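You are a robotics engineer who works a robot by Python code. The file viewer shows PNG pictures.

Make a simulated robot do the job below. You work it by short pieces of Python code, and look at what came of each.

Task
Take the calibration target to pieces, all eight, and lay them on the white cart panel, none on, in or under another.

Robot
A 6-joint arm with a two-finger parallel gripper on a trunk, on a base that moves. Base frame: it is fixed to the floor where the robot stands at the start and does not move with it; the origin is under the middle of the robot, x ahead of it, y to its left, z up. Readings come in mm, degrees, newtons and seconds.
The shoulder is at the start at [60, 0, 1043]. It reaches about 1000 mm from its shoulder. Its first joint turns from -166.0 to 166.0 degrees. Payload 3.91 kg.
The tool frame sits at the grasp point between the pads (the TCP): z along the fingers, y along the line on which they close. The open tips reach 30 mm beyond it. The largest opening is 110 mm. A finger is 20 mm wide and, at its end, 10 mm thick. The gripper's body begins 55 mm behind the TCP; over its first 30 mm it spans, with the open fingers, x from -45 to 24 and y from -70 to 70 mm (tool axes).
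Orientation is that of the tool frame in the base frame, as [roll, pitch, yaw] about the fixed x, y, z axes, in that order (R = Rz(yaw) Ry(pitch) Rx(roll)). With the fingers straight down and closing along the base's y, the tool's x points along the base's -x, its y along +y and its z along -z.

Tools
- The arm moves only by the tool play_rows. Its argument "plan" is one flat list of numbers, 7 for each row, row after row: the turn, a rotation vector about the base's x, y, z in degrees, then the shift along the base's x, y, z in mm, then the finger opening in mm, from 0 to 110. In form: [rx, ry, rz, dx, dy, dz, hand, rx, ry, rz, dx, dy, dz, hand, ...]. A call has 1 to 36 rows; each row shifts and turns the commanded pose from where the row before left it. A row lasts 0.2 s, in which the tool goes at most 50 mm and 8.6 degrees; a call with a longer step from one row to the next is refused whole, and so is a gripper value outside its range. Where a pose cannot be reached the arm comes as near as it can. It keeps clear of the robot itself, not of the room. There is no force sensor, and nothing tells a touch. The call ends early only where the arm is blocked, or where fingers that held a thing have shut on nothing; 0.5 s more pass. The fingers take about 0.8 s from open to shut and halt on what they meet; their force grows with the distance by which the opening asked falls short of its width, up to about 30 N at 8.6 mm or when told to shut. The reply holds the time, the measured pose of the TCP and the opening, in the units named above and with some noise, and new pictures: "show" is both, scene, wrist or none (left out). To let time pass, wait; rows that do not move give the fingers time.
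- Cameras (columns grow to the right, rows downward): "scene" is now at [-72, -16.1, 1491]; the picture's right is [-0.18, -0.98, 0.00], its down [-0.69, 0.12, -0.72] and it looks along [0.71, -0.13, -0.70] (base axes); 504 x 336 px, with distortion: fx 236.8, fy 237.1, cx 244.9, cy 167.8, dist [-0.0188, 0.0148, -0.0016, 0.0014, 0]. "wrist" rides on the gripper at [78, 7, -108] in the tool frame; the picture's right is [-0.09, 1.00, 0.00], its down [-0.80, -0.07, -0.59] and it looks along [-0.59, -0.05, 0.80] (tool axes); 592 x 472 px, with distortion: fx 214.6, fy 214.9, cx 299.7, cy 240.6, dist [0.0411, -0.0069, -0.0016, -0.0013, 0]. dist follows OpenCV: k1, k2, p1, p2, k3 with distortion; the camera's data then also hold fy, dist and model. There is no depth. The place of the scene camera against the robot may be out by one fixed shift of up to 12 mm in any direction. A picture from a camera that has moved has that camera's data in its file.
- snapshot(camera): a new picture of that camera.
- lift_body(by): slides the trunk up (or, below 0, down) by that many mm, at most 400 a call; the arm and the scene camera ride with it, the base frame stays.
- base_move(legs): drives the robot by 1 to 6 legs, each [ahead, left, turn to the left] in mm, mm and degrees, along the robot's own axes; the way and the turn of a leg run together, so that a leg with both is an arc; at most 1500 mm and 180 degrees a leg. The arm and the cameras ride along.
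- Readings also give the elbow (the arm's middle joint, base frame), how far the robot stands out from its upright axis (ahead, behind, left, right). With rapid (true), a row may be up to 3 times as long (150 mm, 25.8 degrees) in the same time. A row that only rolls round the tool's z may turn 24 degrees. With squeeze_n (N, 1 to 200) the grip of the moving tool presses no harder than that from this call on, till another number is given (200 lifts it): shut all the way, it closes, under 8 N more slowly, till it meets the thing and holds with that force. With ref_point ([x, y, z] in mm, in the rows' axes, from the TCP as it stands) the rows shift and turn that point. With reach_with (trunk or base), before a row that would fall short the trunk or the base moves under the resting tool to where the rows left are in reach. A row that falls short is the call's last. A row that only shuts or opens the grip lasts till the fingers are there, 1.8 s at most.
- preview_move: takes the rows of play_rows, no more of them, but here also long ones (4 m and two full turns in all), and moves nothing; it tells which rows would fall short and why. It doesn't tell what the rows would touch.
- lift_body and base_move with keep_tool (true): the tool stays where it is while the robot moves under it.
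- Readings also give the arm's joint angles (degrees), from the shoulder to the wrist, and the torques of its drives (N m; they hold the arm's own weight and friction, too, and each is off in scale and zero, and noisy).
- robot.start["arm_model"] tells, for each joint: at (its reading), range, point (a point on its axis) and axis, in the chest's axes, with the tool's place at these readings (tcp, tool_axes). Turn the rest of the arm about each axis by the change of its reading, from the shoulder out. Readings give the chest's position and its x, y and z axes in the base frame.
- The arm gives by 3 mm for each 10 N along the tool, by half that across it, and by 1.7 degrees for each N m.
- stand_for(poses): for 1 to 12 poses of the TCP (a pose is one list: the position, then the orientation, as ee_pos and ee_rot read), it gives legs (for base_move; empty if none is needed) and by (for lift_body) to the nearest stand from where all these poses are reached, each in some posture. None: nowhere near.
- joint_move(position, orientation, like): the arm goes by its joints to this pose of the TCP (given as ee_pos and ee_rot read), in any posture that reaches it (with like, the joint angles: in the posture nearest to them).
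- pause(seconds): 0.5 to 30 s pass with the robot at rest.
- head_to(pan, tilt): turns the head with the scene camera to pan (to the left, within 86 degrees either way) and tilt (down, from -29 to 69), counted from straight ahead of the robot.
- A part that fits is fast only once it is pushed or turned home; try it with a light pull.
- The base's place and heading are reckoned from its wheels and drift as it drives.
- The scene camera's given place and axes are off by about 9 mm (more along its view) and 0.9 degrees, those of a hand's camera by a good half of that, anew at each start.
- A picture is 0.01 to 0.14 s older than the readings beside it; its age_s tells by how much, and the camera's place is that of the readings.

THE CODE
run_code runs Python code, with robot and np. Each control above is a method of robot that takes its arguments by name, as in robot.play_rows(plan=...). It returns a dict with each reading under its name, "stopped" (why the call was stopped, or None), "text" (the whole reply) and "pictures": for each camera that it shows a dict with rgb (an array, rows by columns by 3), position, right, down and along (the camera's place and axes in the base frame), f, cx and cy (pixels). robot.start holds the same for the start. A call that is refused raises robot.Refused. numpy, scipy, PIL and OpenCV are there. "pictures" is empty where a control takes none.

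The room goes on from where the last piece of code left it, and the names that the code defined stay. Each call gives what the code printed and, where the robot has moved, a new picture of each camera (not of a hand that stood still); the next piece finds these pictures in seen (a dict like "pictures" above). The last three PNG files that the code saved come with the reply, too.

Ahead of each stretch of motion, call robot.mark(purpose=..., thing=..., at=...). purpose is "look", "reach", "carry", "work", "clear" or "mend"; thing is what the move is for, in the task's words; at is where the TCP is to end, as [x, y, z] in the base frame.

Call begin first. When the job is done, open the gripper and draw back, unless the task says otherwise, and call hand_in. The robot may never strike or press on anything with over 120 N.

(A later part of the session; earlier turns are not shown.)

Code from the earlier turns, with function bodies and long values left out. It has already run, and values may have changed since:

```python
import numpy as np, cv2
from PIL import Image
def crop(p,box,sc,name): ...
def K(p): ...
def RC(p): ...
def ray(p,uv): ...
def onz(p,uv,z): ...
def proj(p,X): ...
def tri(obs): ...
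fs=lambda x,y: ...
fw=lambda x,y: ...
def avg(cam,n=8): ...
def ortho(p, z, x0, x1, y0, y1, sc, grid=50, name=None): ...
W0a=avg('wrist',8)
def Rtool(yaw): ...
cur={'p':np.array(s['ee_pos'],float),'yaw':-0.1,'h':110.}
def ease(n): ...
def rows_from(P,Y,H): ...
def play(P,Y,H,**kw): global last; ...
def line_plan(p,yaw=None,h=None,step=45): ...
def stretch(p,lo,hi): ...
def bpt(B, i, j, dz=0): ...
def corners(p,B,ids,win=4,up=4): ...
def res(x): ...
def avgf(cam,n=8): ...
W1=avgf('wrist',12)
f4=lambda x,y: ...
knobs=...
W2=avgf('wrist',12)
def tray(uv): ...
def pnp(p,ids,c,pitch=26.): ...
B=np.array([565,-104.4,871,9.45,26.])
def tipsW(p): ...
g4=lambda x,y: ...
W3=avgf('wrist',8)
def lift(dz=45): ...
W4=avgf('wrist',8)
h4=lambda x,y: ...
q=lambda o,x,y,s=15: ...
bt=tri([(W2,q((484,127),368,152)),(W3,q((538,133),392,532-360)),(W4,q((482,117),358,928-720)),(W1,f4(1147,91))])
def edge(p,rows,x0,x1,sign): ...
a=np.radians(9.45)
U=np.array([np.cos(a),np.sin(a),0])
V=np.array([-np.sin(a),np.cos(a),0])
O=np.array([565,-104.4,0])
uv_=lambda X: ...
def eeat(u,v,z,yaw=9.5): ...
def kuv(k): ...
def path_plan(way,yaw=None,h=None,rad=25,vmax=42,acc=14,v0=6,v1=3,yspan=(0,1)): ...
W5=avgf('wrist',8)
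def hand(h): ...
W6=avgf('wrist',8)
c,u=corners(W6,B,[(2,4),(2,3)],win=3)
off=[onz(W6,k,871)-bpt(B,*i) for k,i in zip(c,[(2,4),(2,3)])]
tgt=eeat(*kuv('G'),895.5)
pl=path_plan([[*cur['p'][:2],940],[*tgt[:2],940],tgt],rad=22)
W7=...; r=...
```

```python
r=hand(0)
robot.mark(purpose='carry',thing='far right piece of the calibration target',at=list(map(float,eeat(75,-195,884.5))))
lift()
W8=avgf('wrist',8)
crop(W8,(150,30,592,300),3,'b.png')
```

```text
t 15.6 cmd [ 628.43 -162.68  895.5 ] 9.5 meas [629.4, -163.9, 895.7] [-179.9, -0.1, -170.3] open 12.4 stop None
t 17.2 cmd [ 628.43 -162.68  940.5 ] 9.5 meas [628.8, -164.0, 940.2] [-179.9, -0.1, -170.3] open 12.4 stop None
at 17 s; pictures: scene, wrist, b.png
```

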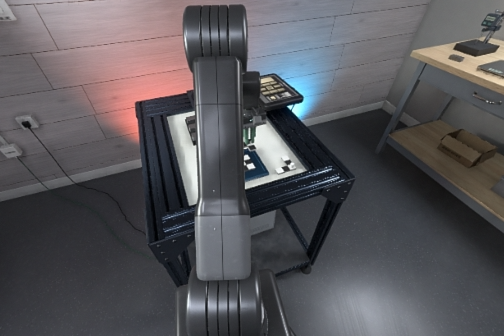

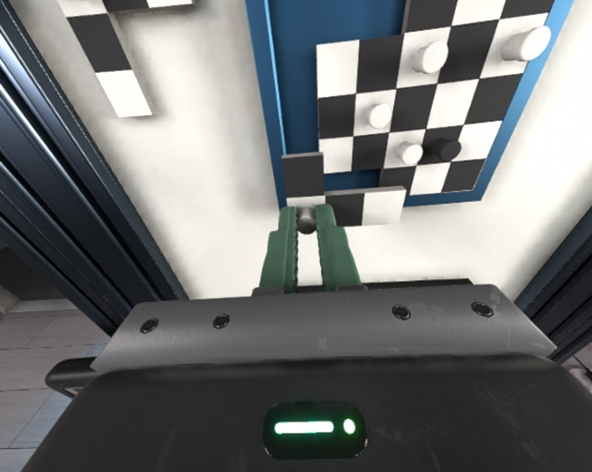

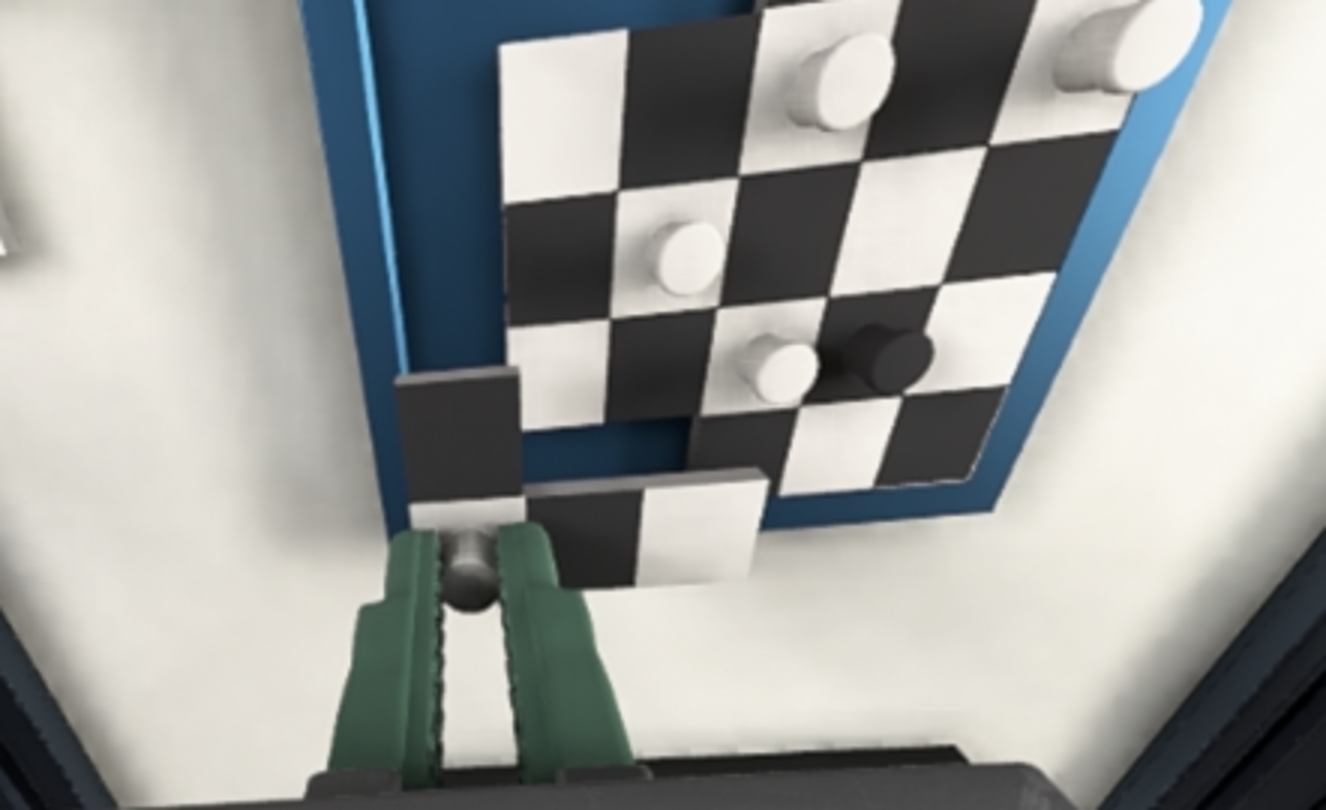

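```python
print('block',uv_(onz(W1,(257,283.5),854.5)),uv_(onz(W1,(399,279),854.5)),uv_(onz(W8,(150+955/3,30+745/3),854.5)))
fl=lambda x:list(map(float,x))
def place(u,v,name,yaw=None,zc=932,z=884.5):
    yaw=cur['yaw'] if yaw is None else yaw
    tgt=eeat(u,v,z,yaw)
    robot.mark(purpose='carry',thing=name,at=fl(tgt))
    r=play(*path_plan([[*tgt[:2],zc],tgt],yaw=yaw,yspan=(0,.8)))
    assert r['stopped'] is None and r['opening']>9 and abs(r['ee_pos'][2]-z)<2.5
    a=avgf('wrist',4)
    robot.mark(purpose='clear',thing=name,at=fl(cur['p']+[0,0,45]))
    hand(32)
    b=avgf('wrist',4)
    Image.fromarray(np.vstack([np.array(Image.fromarray(p['rgb']).crop((130,110,480,295)).resize((1050,555),Image.BICUBIC)) for p in(a,b)])).save('a.png')
def reach(k,name,yaw=9.5,off=(0,0)):
    u,v=kuv(k);tgt=eeat(u+off[0],v+off[1],895.5,yaw)
    robot.mark(purpose='reach',thing=name,at=fl(tgt))
    r=play(*path_plan([[*cur['p'][:2],940],[*tgt[:2],940],tgt],rad=22,yaw=yaw,yspan=(.1,.85)))
    w=avgf('wrist',8);print('tips',uv_(tipsW(w)),tipsW(w)[2],'knob',u,v)
    crop(w,(150,30,592,300),3,'b.png');return w
place(58,-188,'far right piece of the calibration target')
W9=reach('D','middle piece of the calibration target',off=(0,.5))
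```

```text
block [193.94 -93.33] [196.76 133.01] [194.3  132.08]
t 19.1 cmd [ 654.54 -283.02  884.5 ] 9.5 meas [654.6, -282.2, 883.6] [-180.0, -0.1, -170.3] open 12.4 stop None
t 19.9 cmd [ 654.54 -283.02  884.5 ] 9.5 meas [654.7, -281.8, 883.6] [-180.0, -0.2, -170.3] open 32.3 stop None
t 22.4 cmd [ 568.52 -119.43  895.5 ] 9.5 meas [568.5, -120.0, 895.9] [-180.0, -0.2, -170.3] open 32.3 stop None
tips [ -2.53 -11.92] 875.1662235180958 knob 0.0 -13.0
at 22 s; pictures: scene, wrist, a.png, b.png
```

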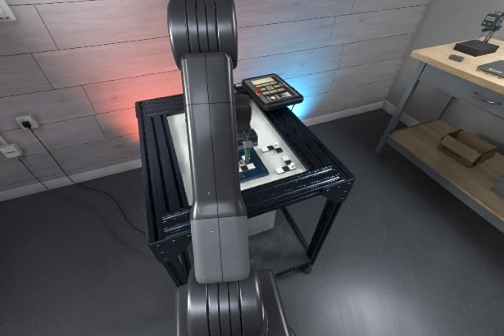

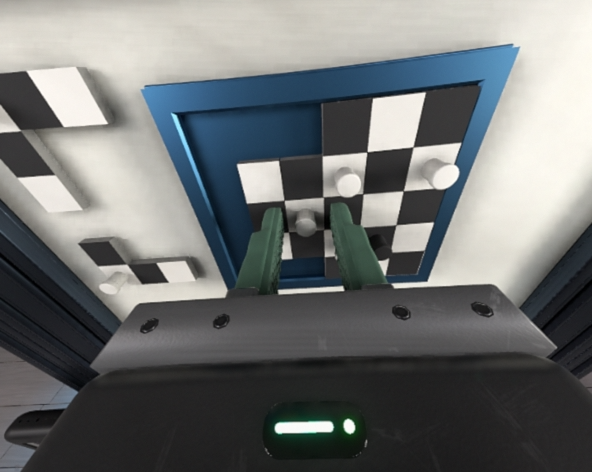

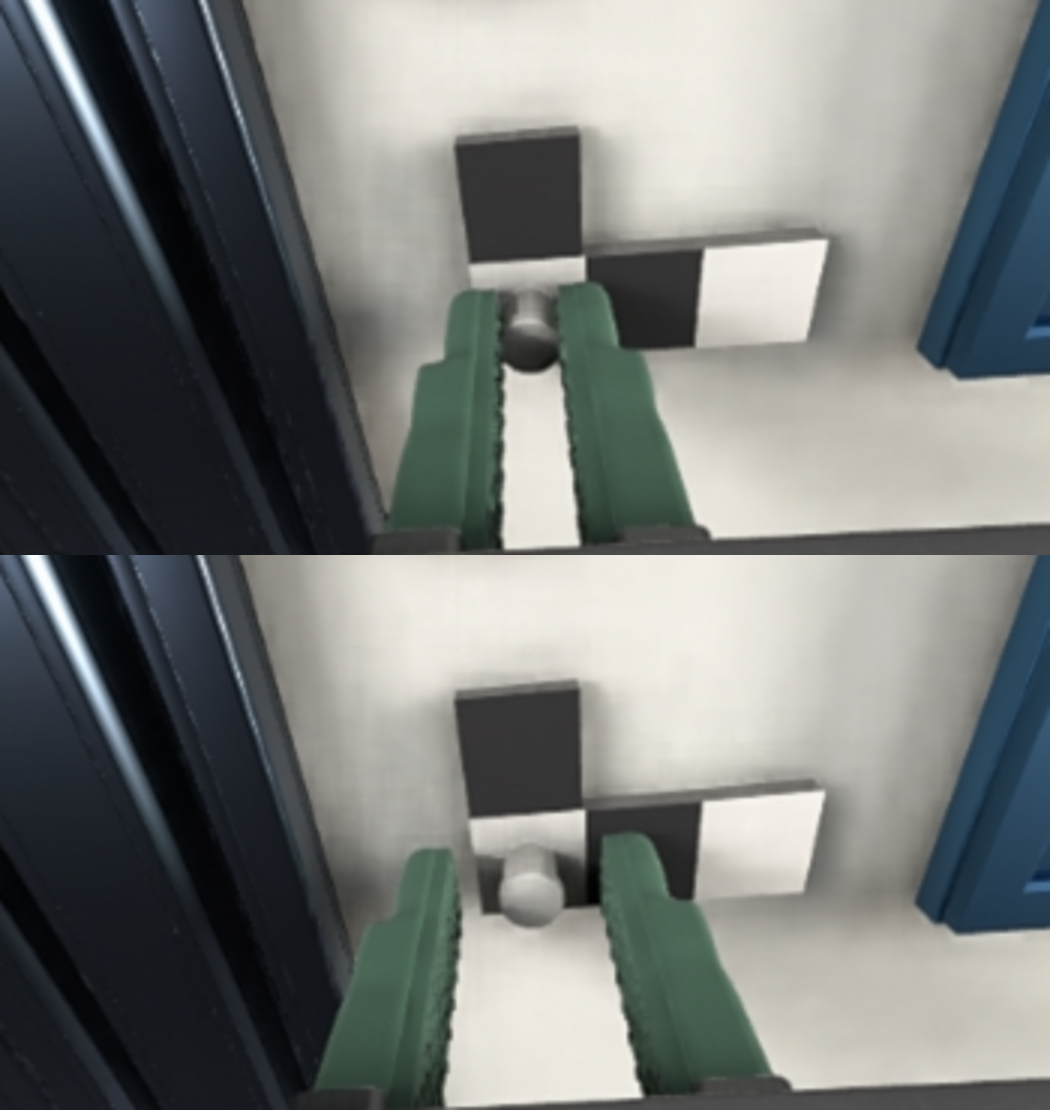

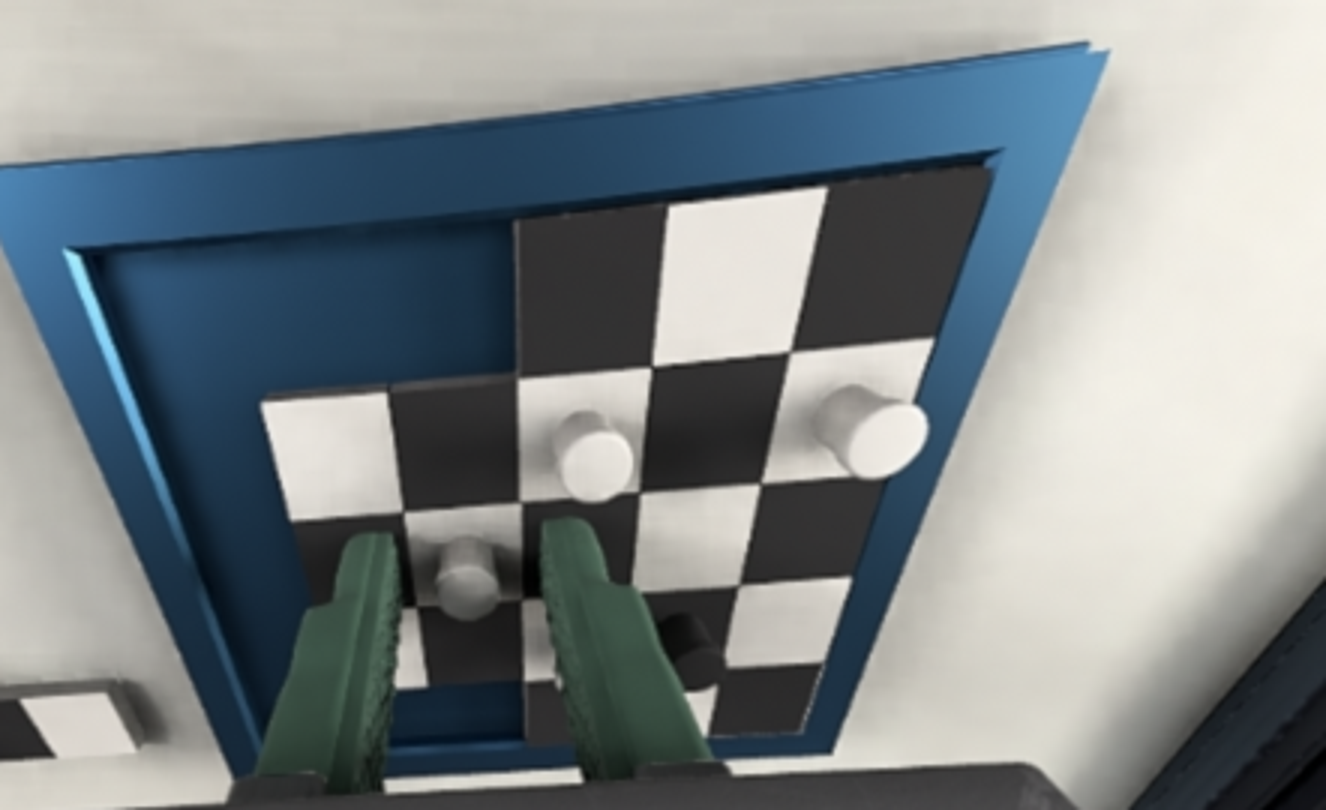

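```python
def take(name,u,v):
    r=hand(0);assert 9<r['opening']<16
    robot.mark(purpose='carry',thing=name,at=fl(eeat(u,v,883.5,cur['yaw'])))
    lift()
    w=avgf('wrist',8);crop(w,(100,30,542,300),3,'b.png');return w
W10=take('middle piece of the calibration target',135,-160)
```

```text
t 23.1 cmd [ 568.52 -119.43  895.5 ] 9.5 meas [568.2, -120.1, 896.1] [-180.0, -0.2, -170.3] open 12.3 stop None
t 24.8 cmd [ 568.52 -119.43  940.5 ] 9.5 meas [569.5, -119.7, 939.7] [-180.0, -0.2, -170.3] open 12.3 stop None
at 25 s; pictures: scene, wrist, b.png
```

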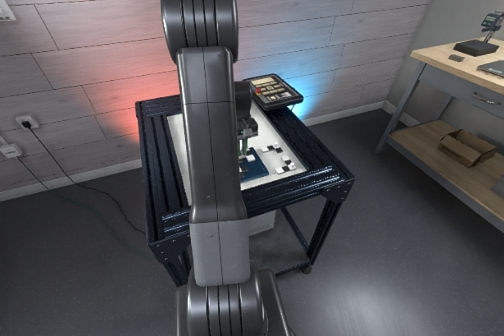

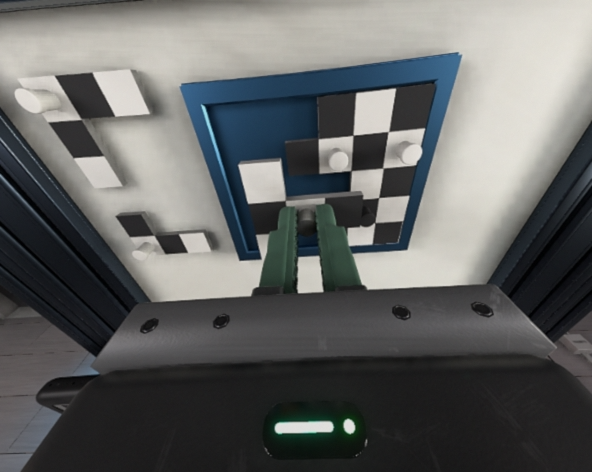

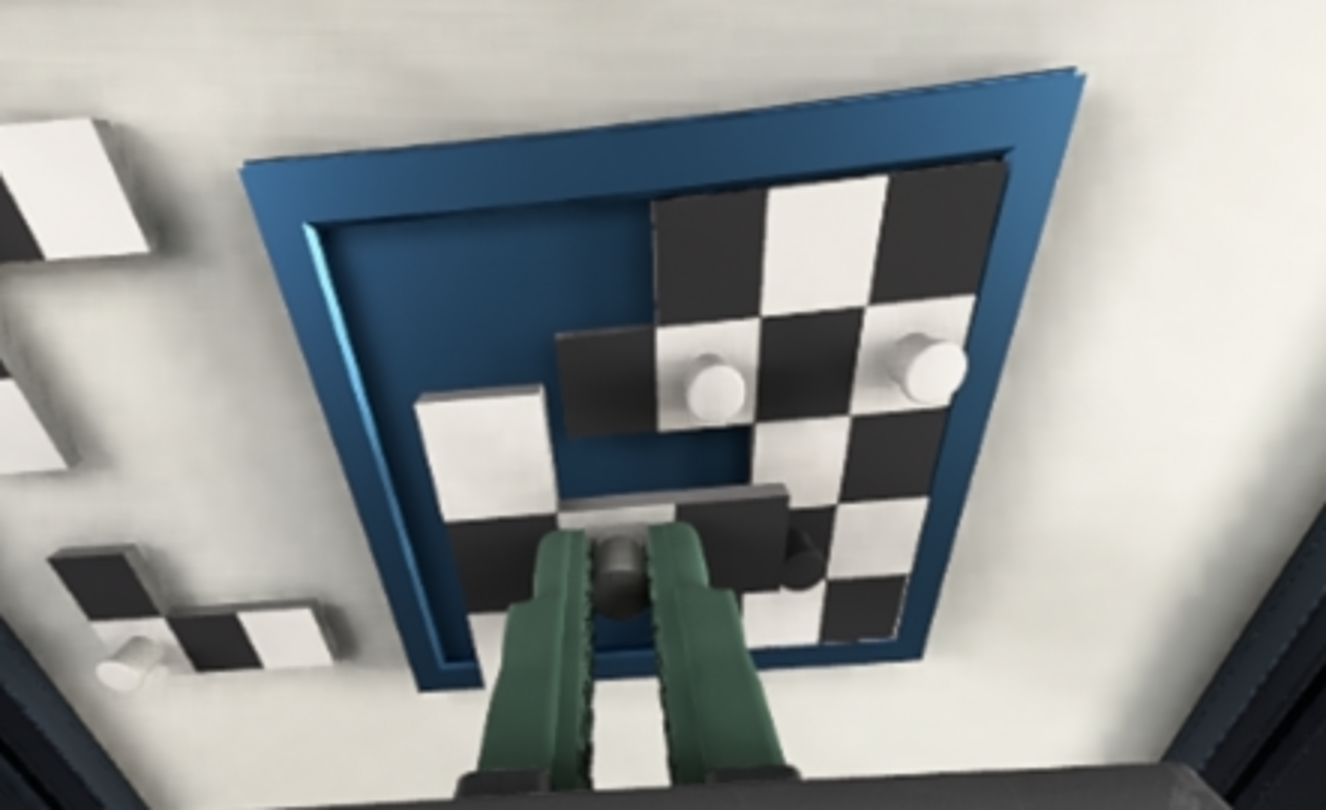

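```python
def eeat(u,v,z,yaw=None): return O+U*(u+1.0)+V*(v-2.9)+[0,0,z]
place(135,-162,'middle piece of the calibration target',z=883.5,zc=936)
W11=reach('F','far middle piece of the calibration target',yaw=82,off=(.7,0))
```

```text
t 27.3 cmd [ 726.23 -244.73  883.5 ] 9.5 meas [724.6, -246.8, 884.3] [179.9, -0.1, -170.2] open 12.3 stop None
t 28.1 cmd [ 726.23 -244.73  883.5 ] 9.5 meas [725.0, -246.8, 884.4] [179.9, -0.1, -170.2] open 32.5 stop None
t 31.3 cmd [590.67 -89.89 895.5 ] 82.0 meas [590.0, -91.3, 893.5] [179.8, 0.1, -98.1] open 32.5 stop None
tips [23.87  7.21] 872.9522966265448 knob 26.0 13.0
at 31 s; pictures: scene, wrist, a.png, b.png
```

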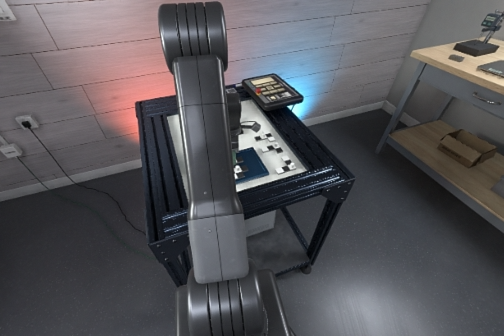

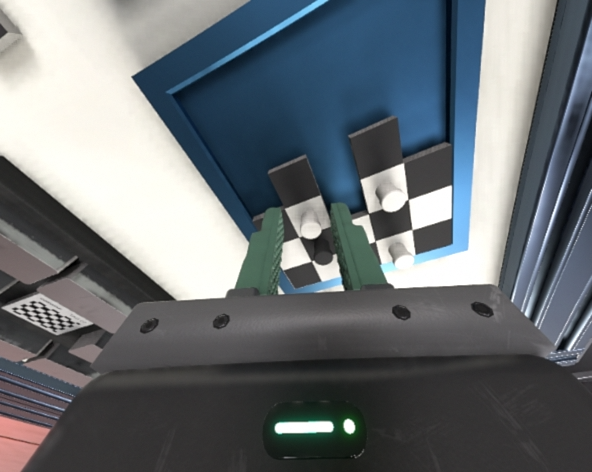

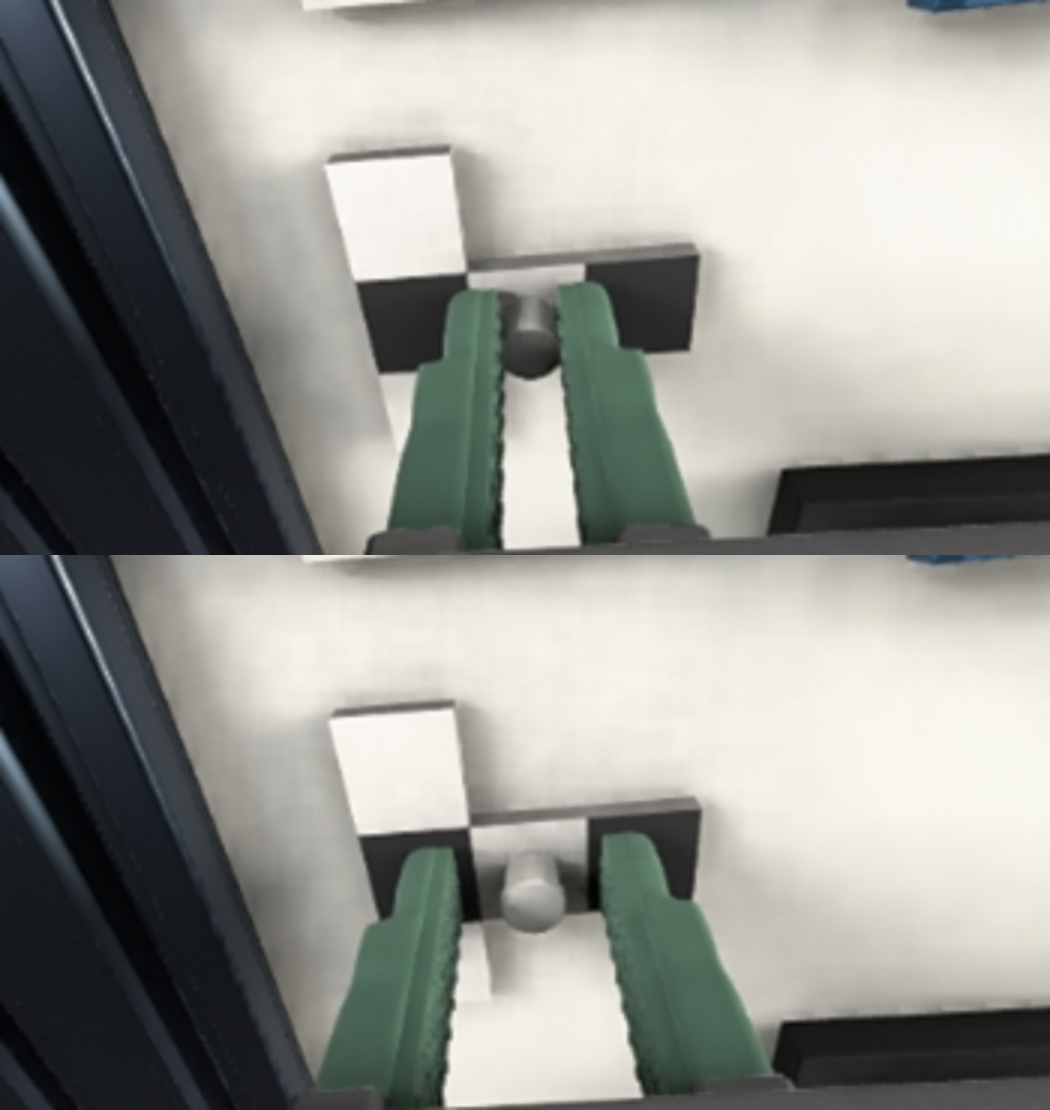

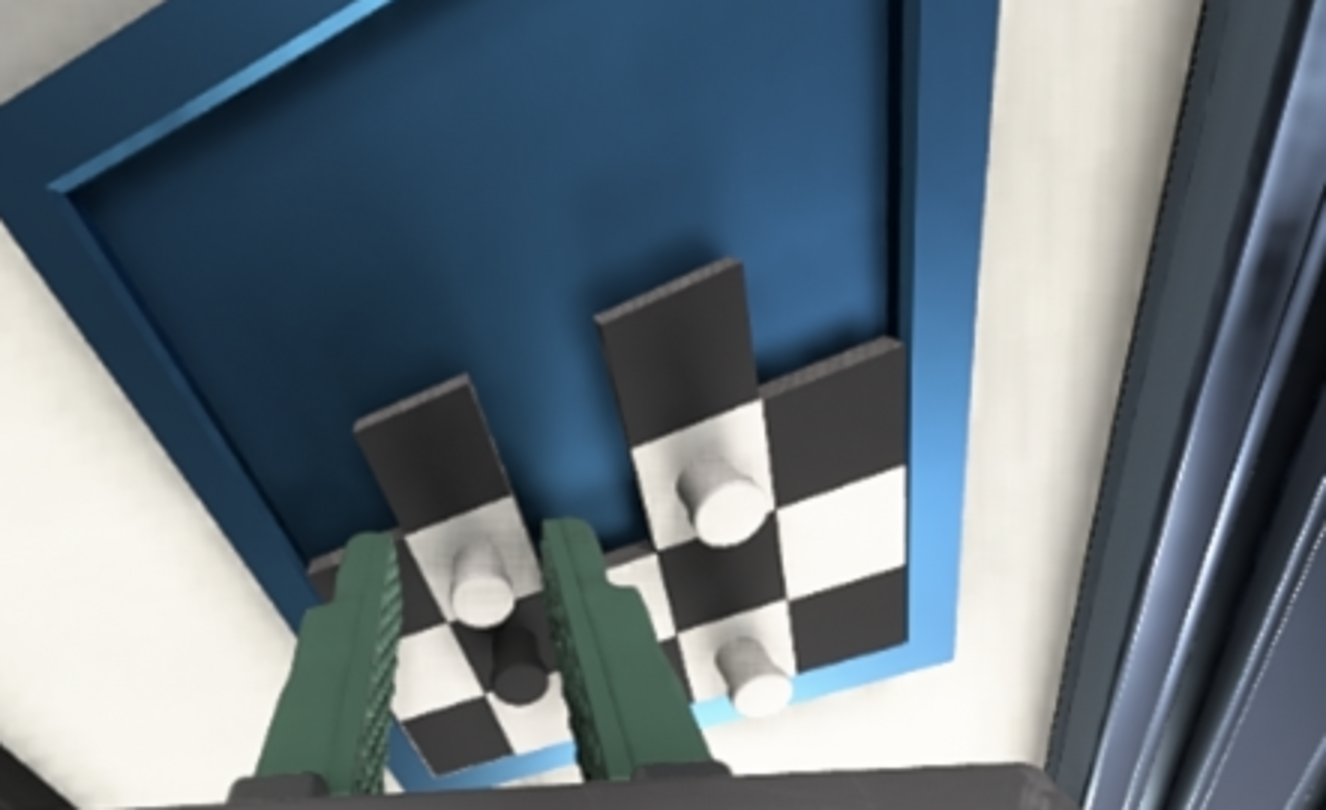

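```python
def knob_err(w,uv,ztop=885.3):
    d=onz(w,uv,ztop)-tipsW(w);d[2]=0;return d
d=knob_err(W11,(150+483/3-.5,30+600/3-.5));print(d, knob_err(W9,(150+468/3-.5,30+590/3-.5)),knob_err(W7,(150+475/3-.5,30+584/3-.5)))
def take(name,u,v,d=None):
    if d is None: r=hand(0)
    else:
        p=cur['p']+d;r=play([p,p],[cur['yaw']]*2,[26,0])
    assert 9<r['opening']<16
    robot.mark(purpose='carry',thing=name,at=fl(eeat(u,v,883.5)))
    zg=r['ee_pos'][2]
    lift()
    w=avgf('wrist',8);crop(w,(100,30,542,300),3,'b.png');w['zg']=zg;return w
crop(W11,(0,140,170,420),4,'c.png')
W12=take('far middle piece of the calibration target',125,-50,np.clip(d,-3,3)+[0,0,.7])
```

```text
[-2.13  2.45  0.  ] [ 0.81 -0.46  0.  ] [-0.28  0.99  0.  ]
t 32.0 cmd [588.54 -87.44 896.2 ] 82.0 meas [586.7, -89.9, 895.0] [-179.8, -0.1, -98.1] open 12.3 stop None
t 33.6 cmd [588.54 -87.44 941.2 ] 82.0 meas [589.2, -87.0, 941.0] [-179.9, -0.1, -98.1] open 12.3 stop None
at 34 s; pictures: scene, wrist, c.png, b.png
```

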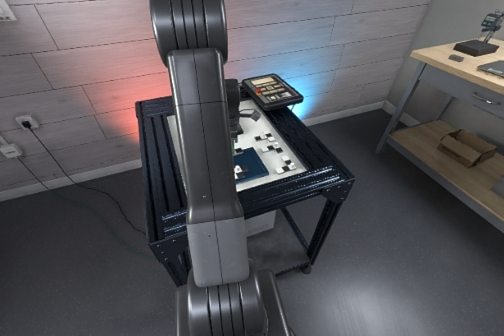

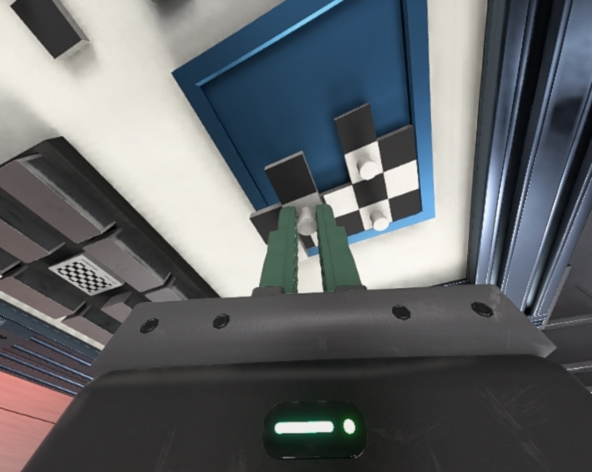

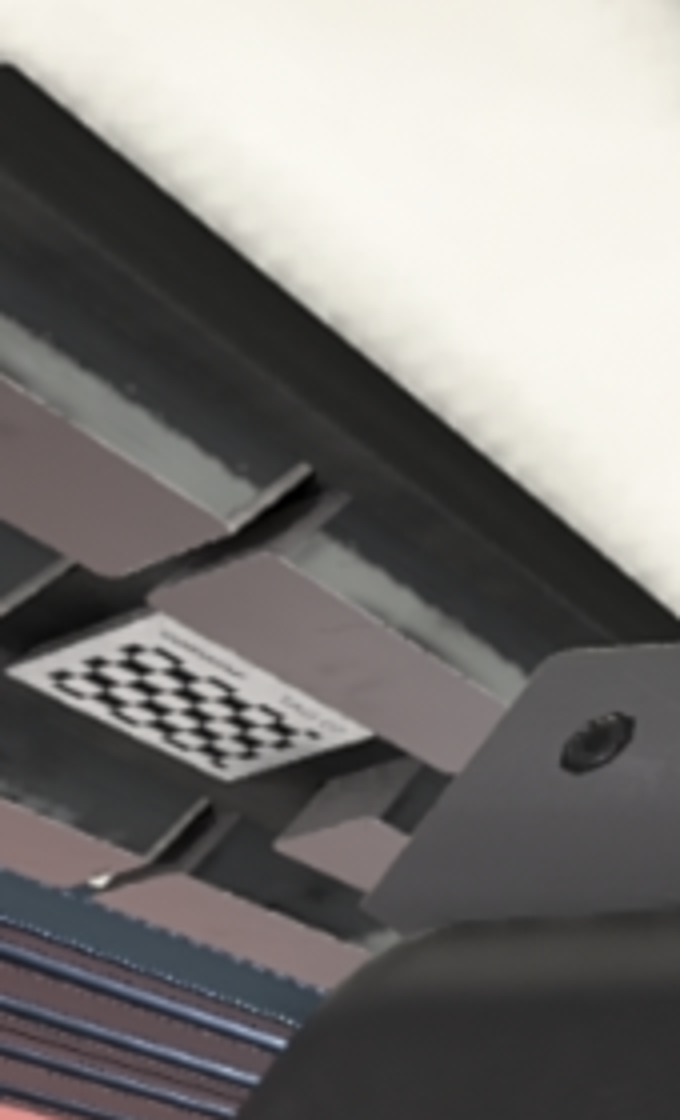

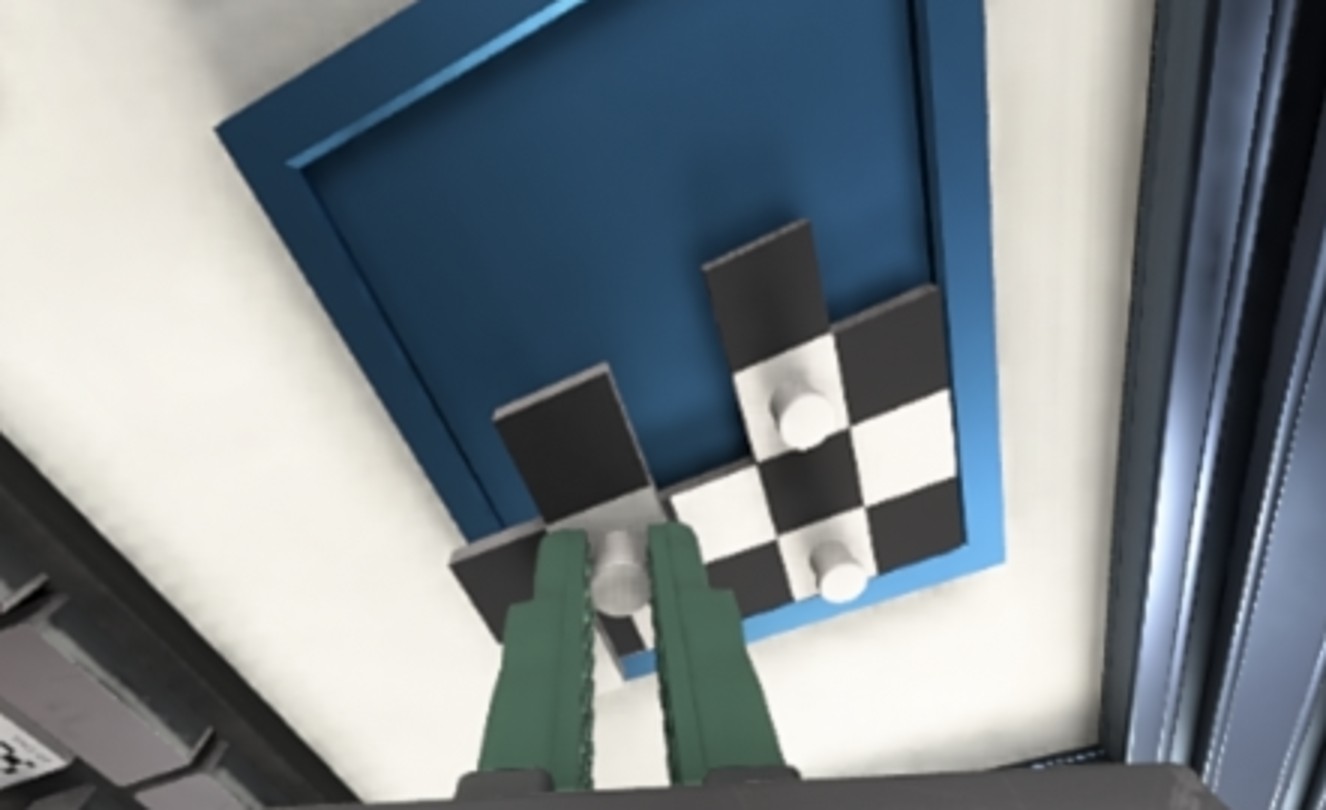

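```python
ortho(W12,871+W12['position'][2]-W11['position'][2]-1.5,500,700,-180,40,3,name='c.png')
place(123,-55,'far middle piece of the calibration target',z=883.5,zc=936)
W13=reach('E','piece with the black knob',yaw=82,off=(-.8,2.3))
```

```text
t 35.5 cmd [ 696.82 -141.16  883.5 ] 82.0 meas [697.1, -142.9, 881.8] [-179.8, -0.1, -98.1] open 12.3 stop None
t 36.3 cmd [ 696.82 -141.16  883.5 ] 82.0 meas [696.5, -142.4, 882.4] [-179.9, 0.0, -98.1] open 32.5 stop None
t 38.6 cmd [584.54 -62.22 895.5 ] 82.0 meas [584.5, -62.1, 896.6] [-179.9, -0.1, -98.1] open 32.5 stop None
tips [23.3 37.4] 875.7592240084533 knob 26.0 39.0
at 39 s; pictures: scene, wrist, c.png, a.png, b.png
```

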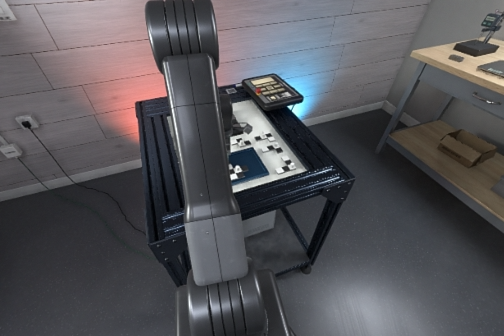

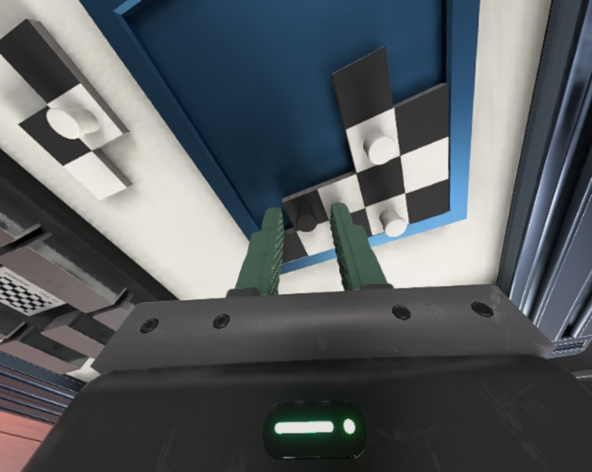

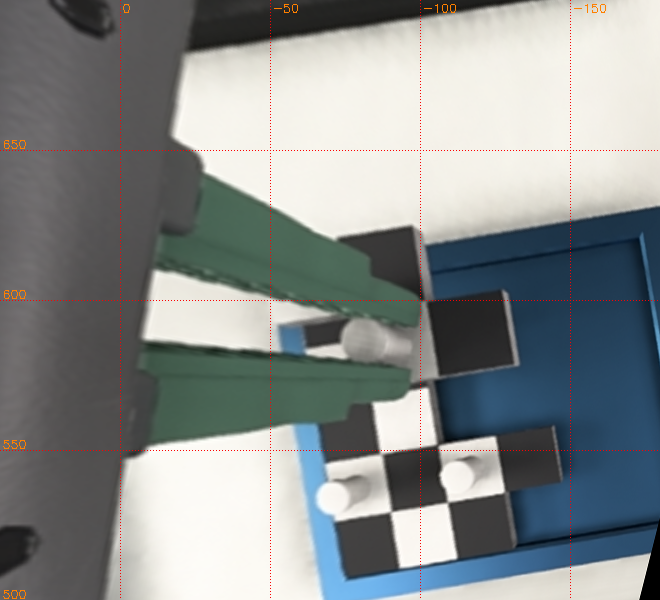

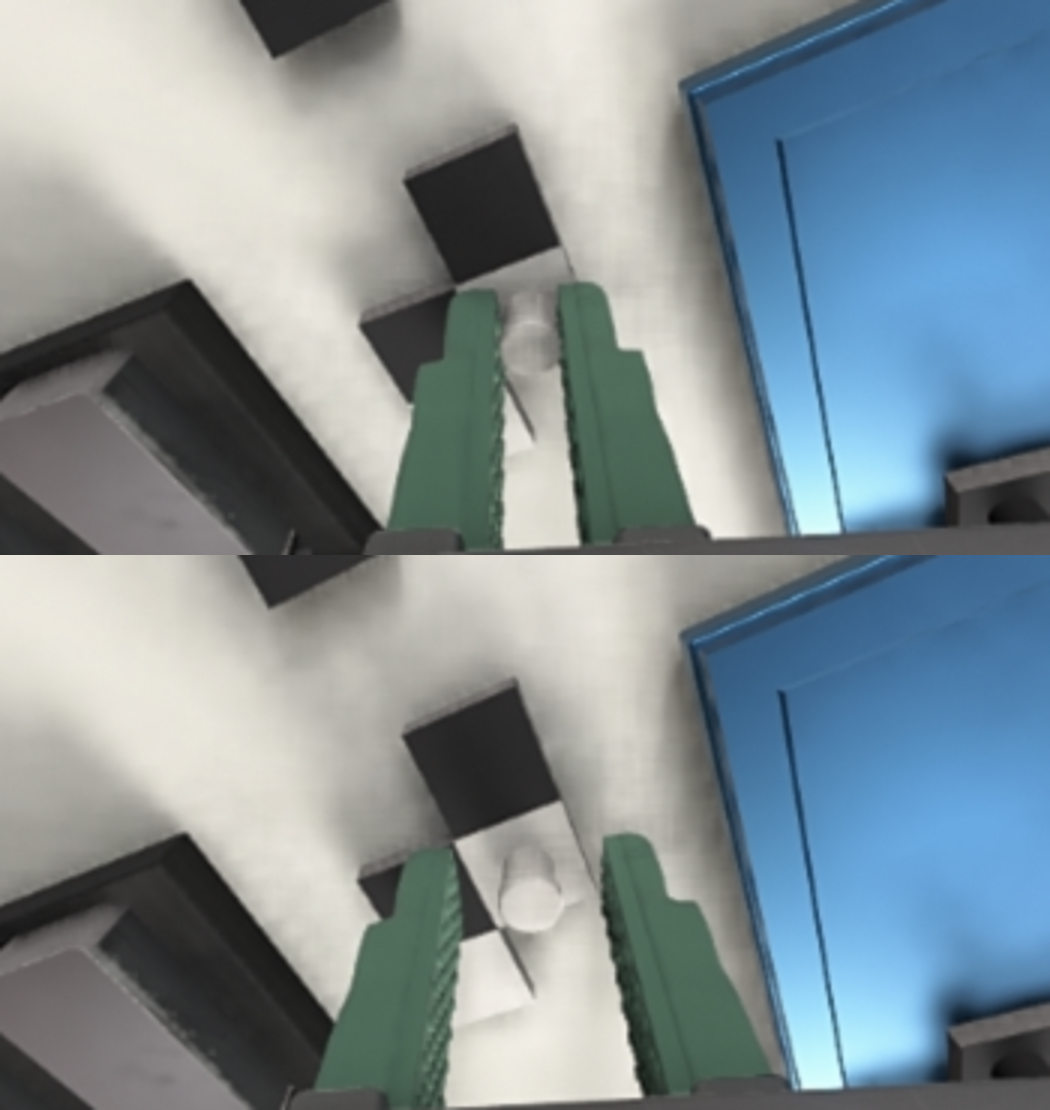

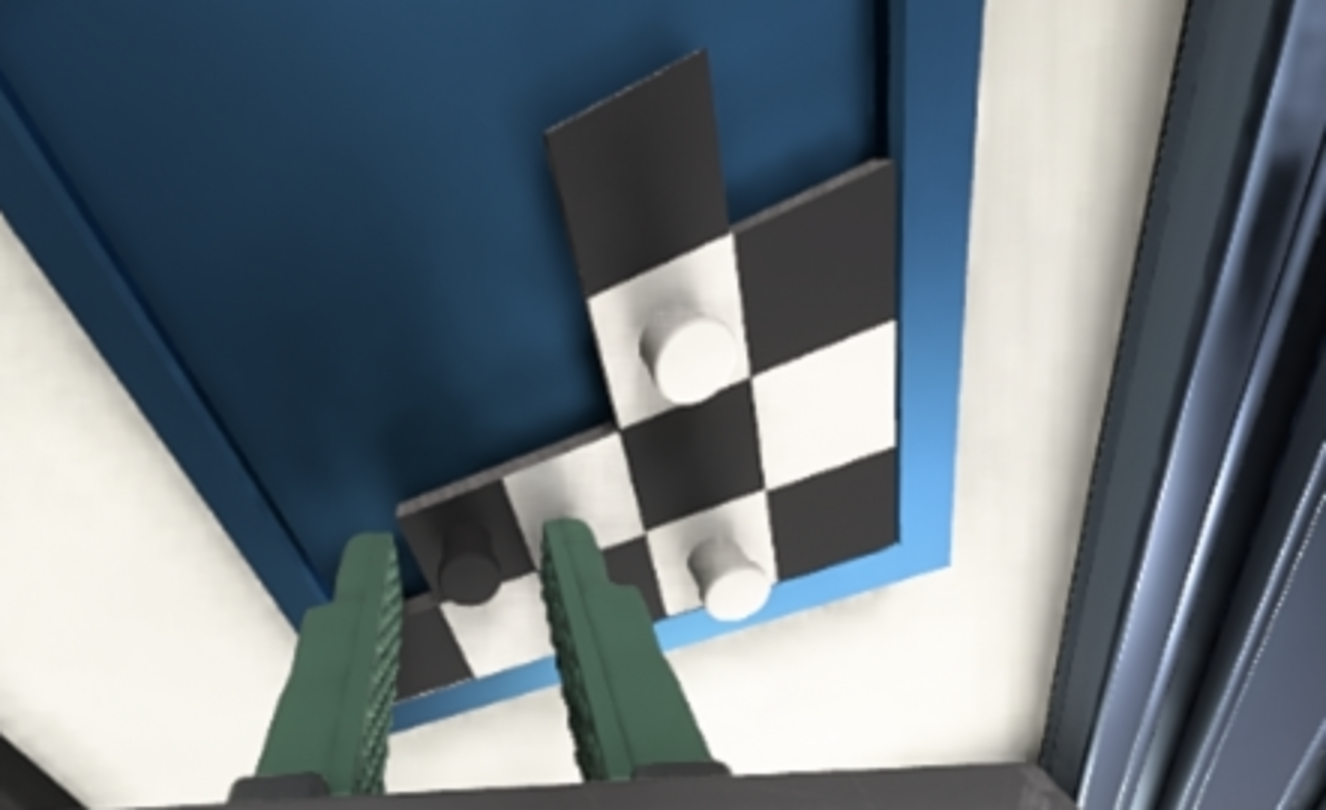

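```python
W14=take('piece with the black knob',137,39)
```

```text
t 39.3 cmd [584.54 -62.22 895.5 ] 82.0 meas [584.5, -62.0, 896.9] [-179.9, -0.1, -98.1] open 12.1 stop None
t 41.0 cmd [584.54 -62.22 940.5 ] 82.0 meas [585.2, -61.5, 940.9] [180.0, -0.1, -98.1] open 12.1 stop None
at 41 s; pictures: scene, wrist, b.png
```

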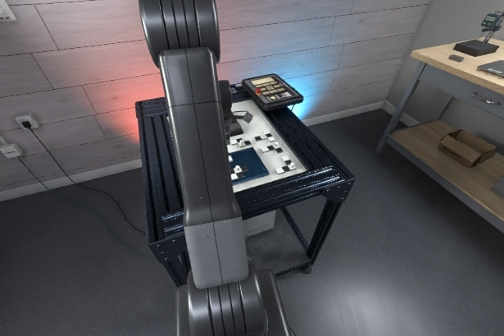

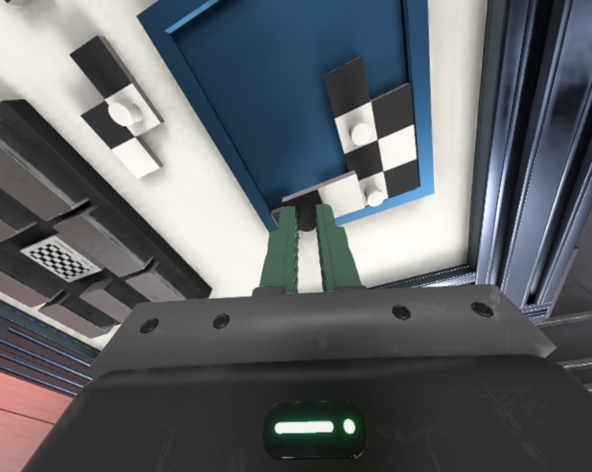

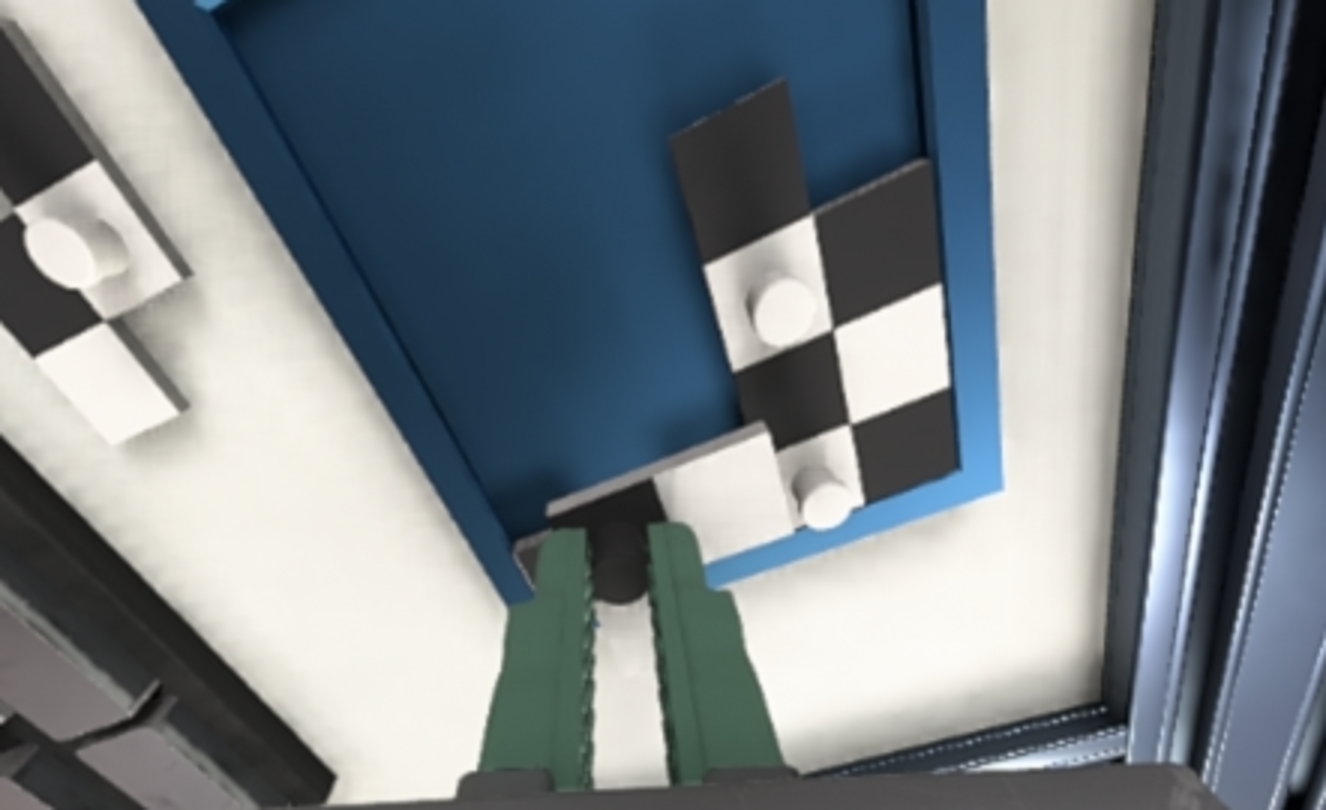

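```python
W14=avgf('wrist',16)
a=ortho(W14,871,520,680,-130,30,4,grid=0);b=ortho(W14,871+W14['position'][2]-W13['position'][2],520,680,-130,30,4,grid=0)
Image.fromarray(np.hstack([a,b])).save('a.png')
ims=[]
for p in (W1,W2,W7,W8,W9,W11,W13,W14):
    u=proj(p,bpt(B,4.5,.5))[0].round().astype(int)
    ims.append(np.array(Image.fromarray(stretch(p,0,150)['rgb']).crop((u[0]-35,u[1]-30,u[0]+35,u[1]+30)).resize((350,300),Image.BICUBIC)))
Image.fromarray(np.vstack([np.hstack(ims[:4]),np.hstack(ims[4:])])).save('b.png')
S1=avgf('scene',12);crop(S1,(215,125,305,195),12,'c.png')
```

```text
at 41 s; pictures: a.png, b.png, c.png
```

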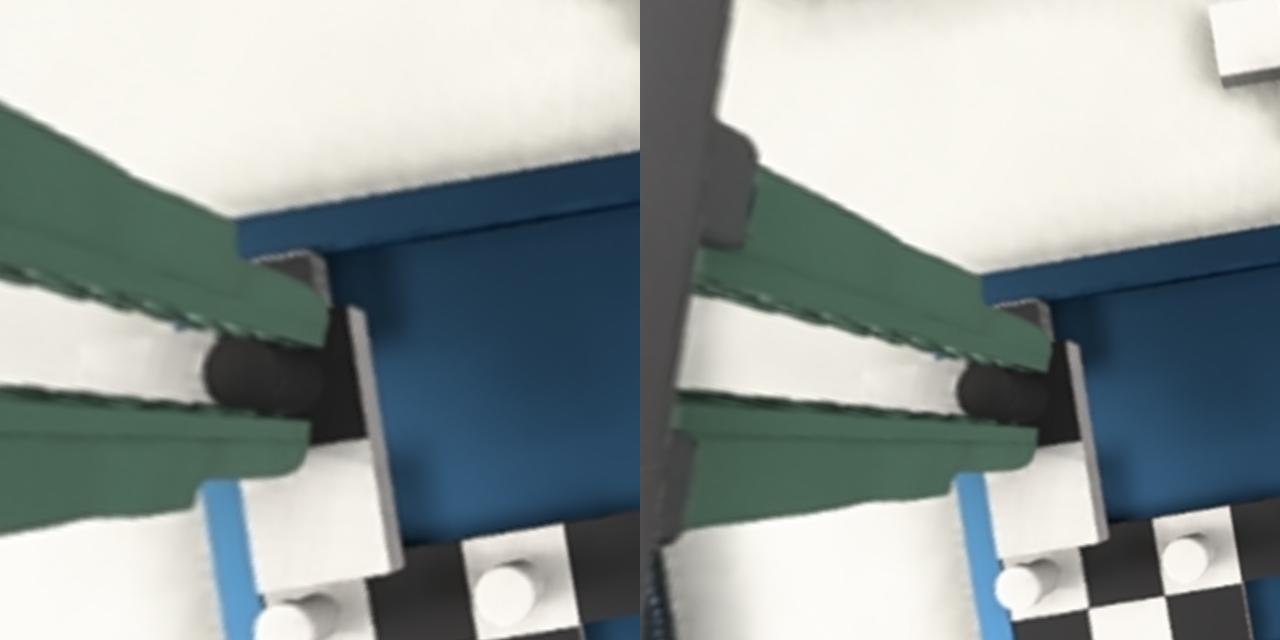

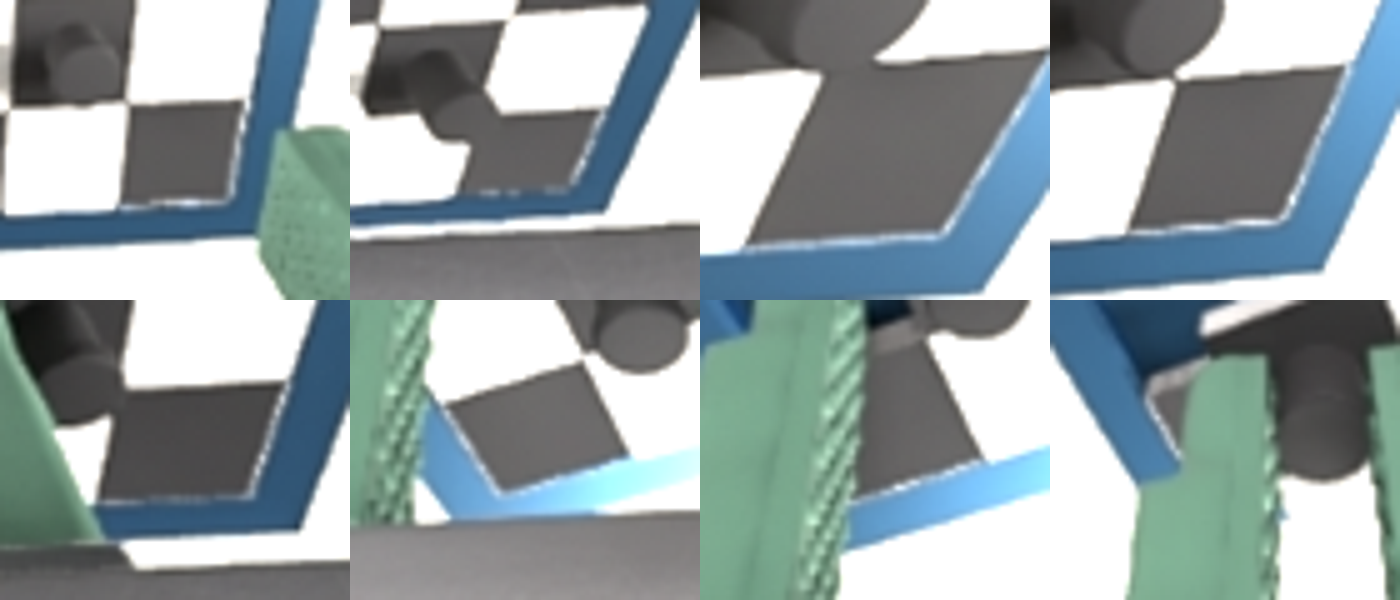

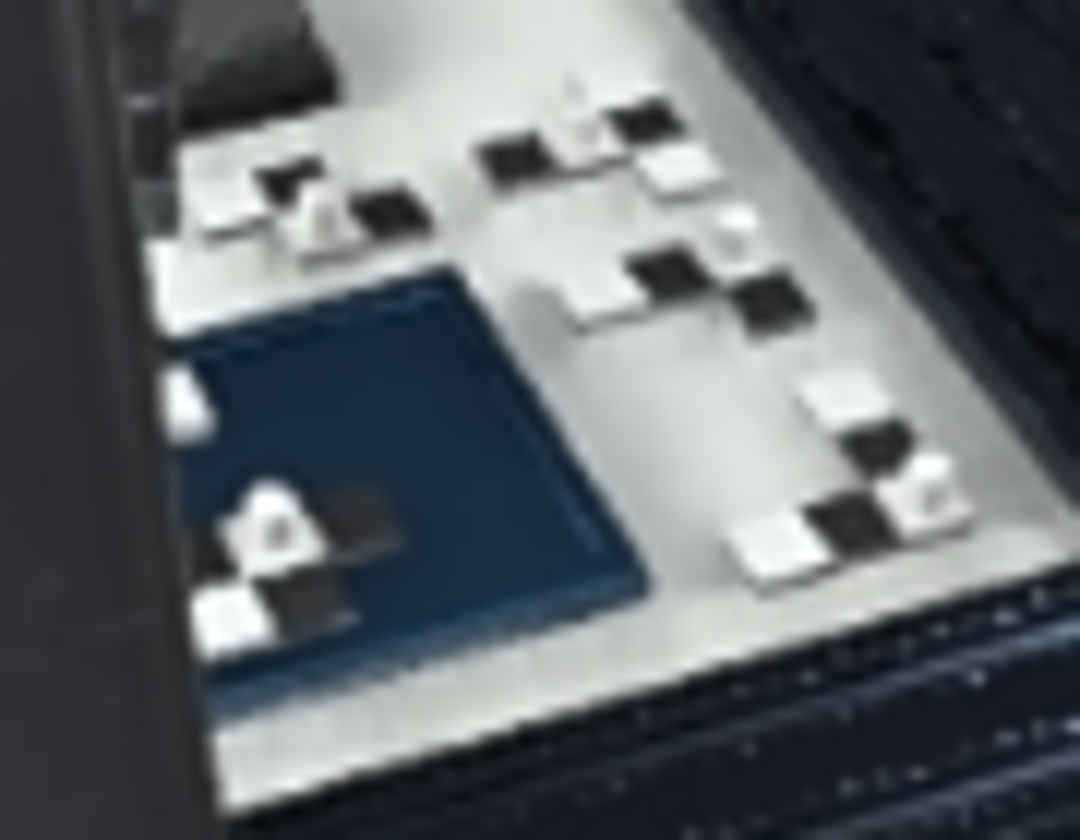

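```python
place(143,32,'piece with the black knob',z=884.5,zc=936)
W15=reach('A','near left piece of the calibration target',yaw=82,off=(-.8,1.3))
crop(W15,(190,205,290,285),12,'c.png')
```

```text
t 42.9 cmd [702.27 -52.05 884.5 ] 82.0 meas [701.8, -53.0, 885.9] [180.0, -0.1, -98.1] open 12.1 stop None
t 43.7 cmd [702.27 -52.05 884.5 ] 82.0 meas [703.2, -51.9, 884.5] [180.0, -0.1, -98.1] open 32.4 stop None
t 46.1 cmd [529.14 -46.1  895.5 ] 82.0 meas [528.2, -47.3, 895.2] [180.0, -0.1, -98.1] open 32.4 stop None
tips [-30.23  60.75] 874.3590788491081 knob -26.0 65.0
at 46 s; pictures: scene, wrist, a.png, b.png, c.png
```

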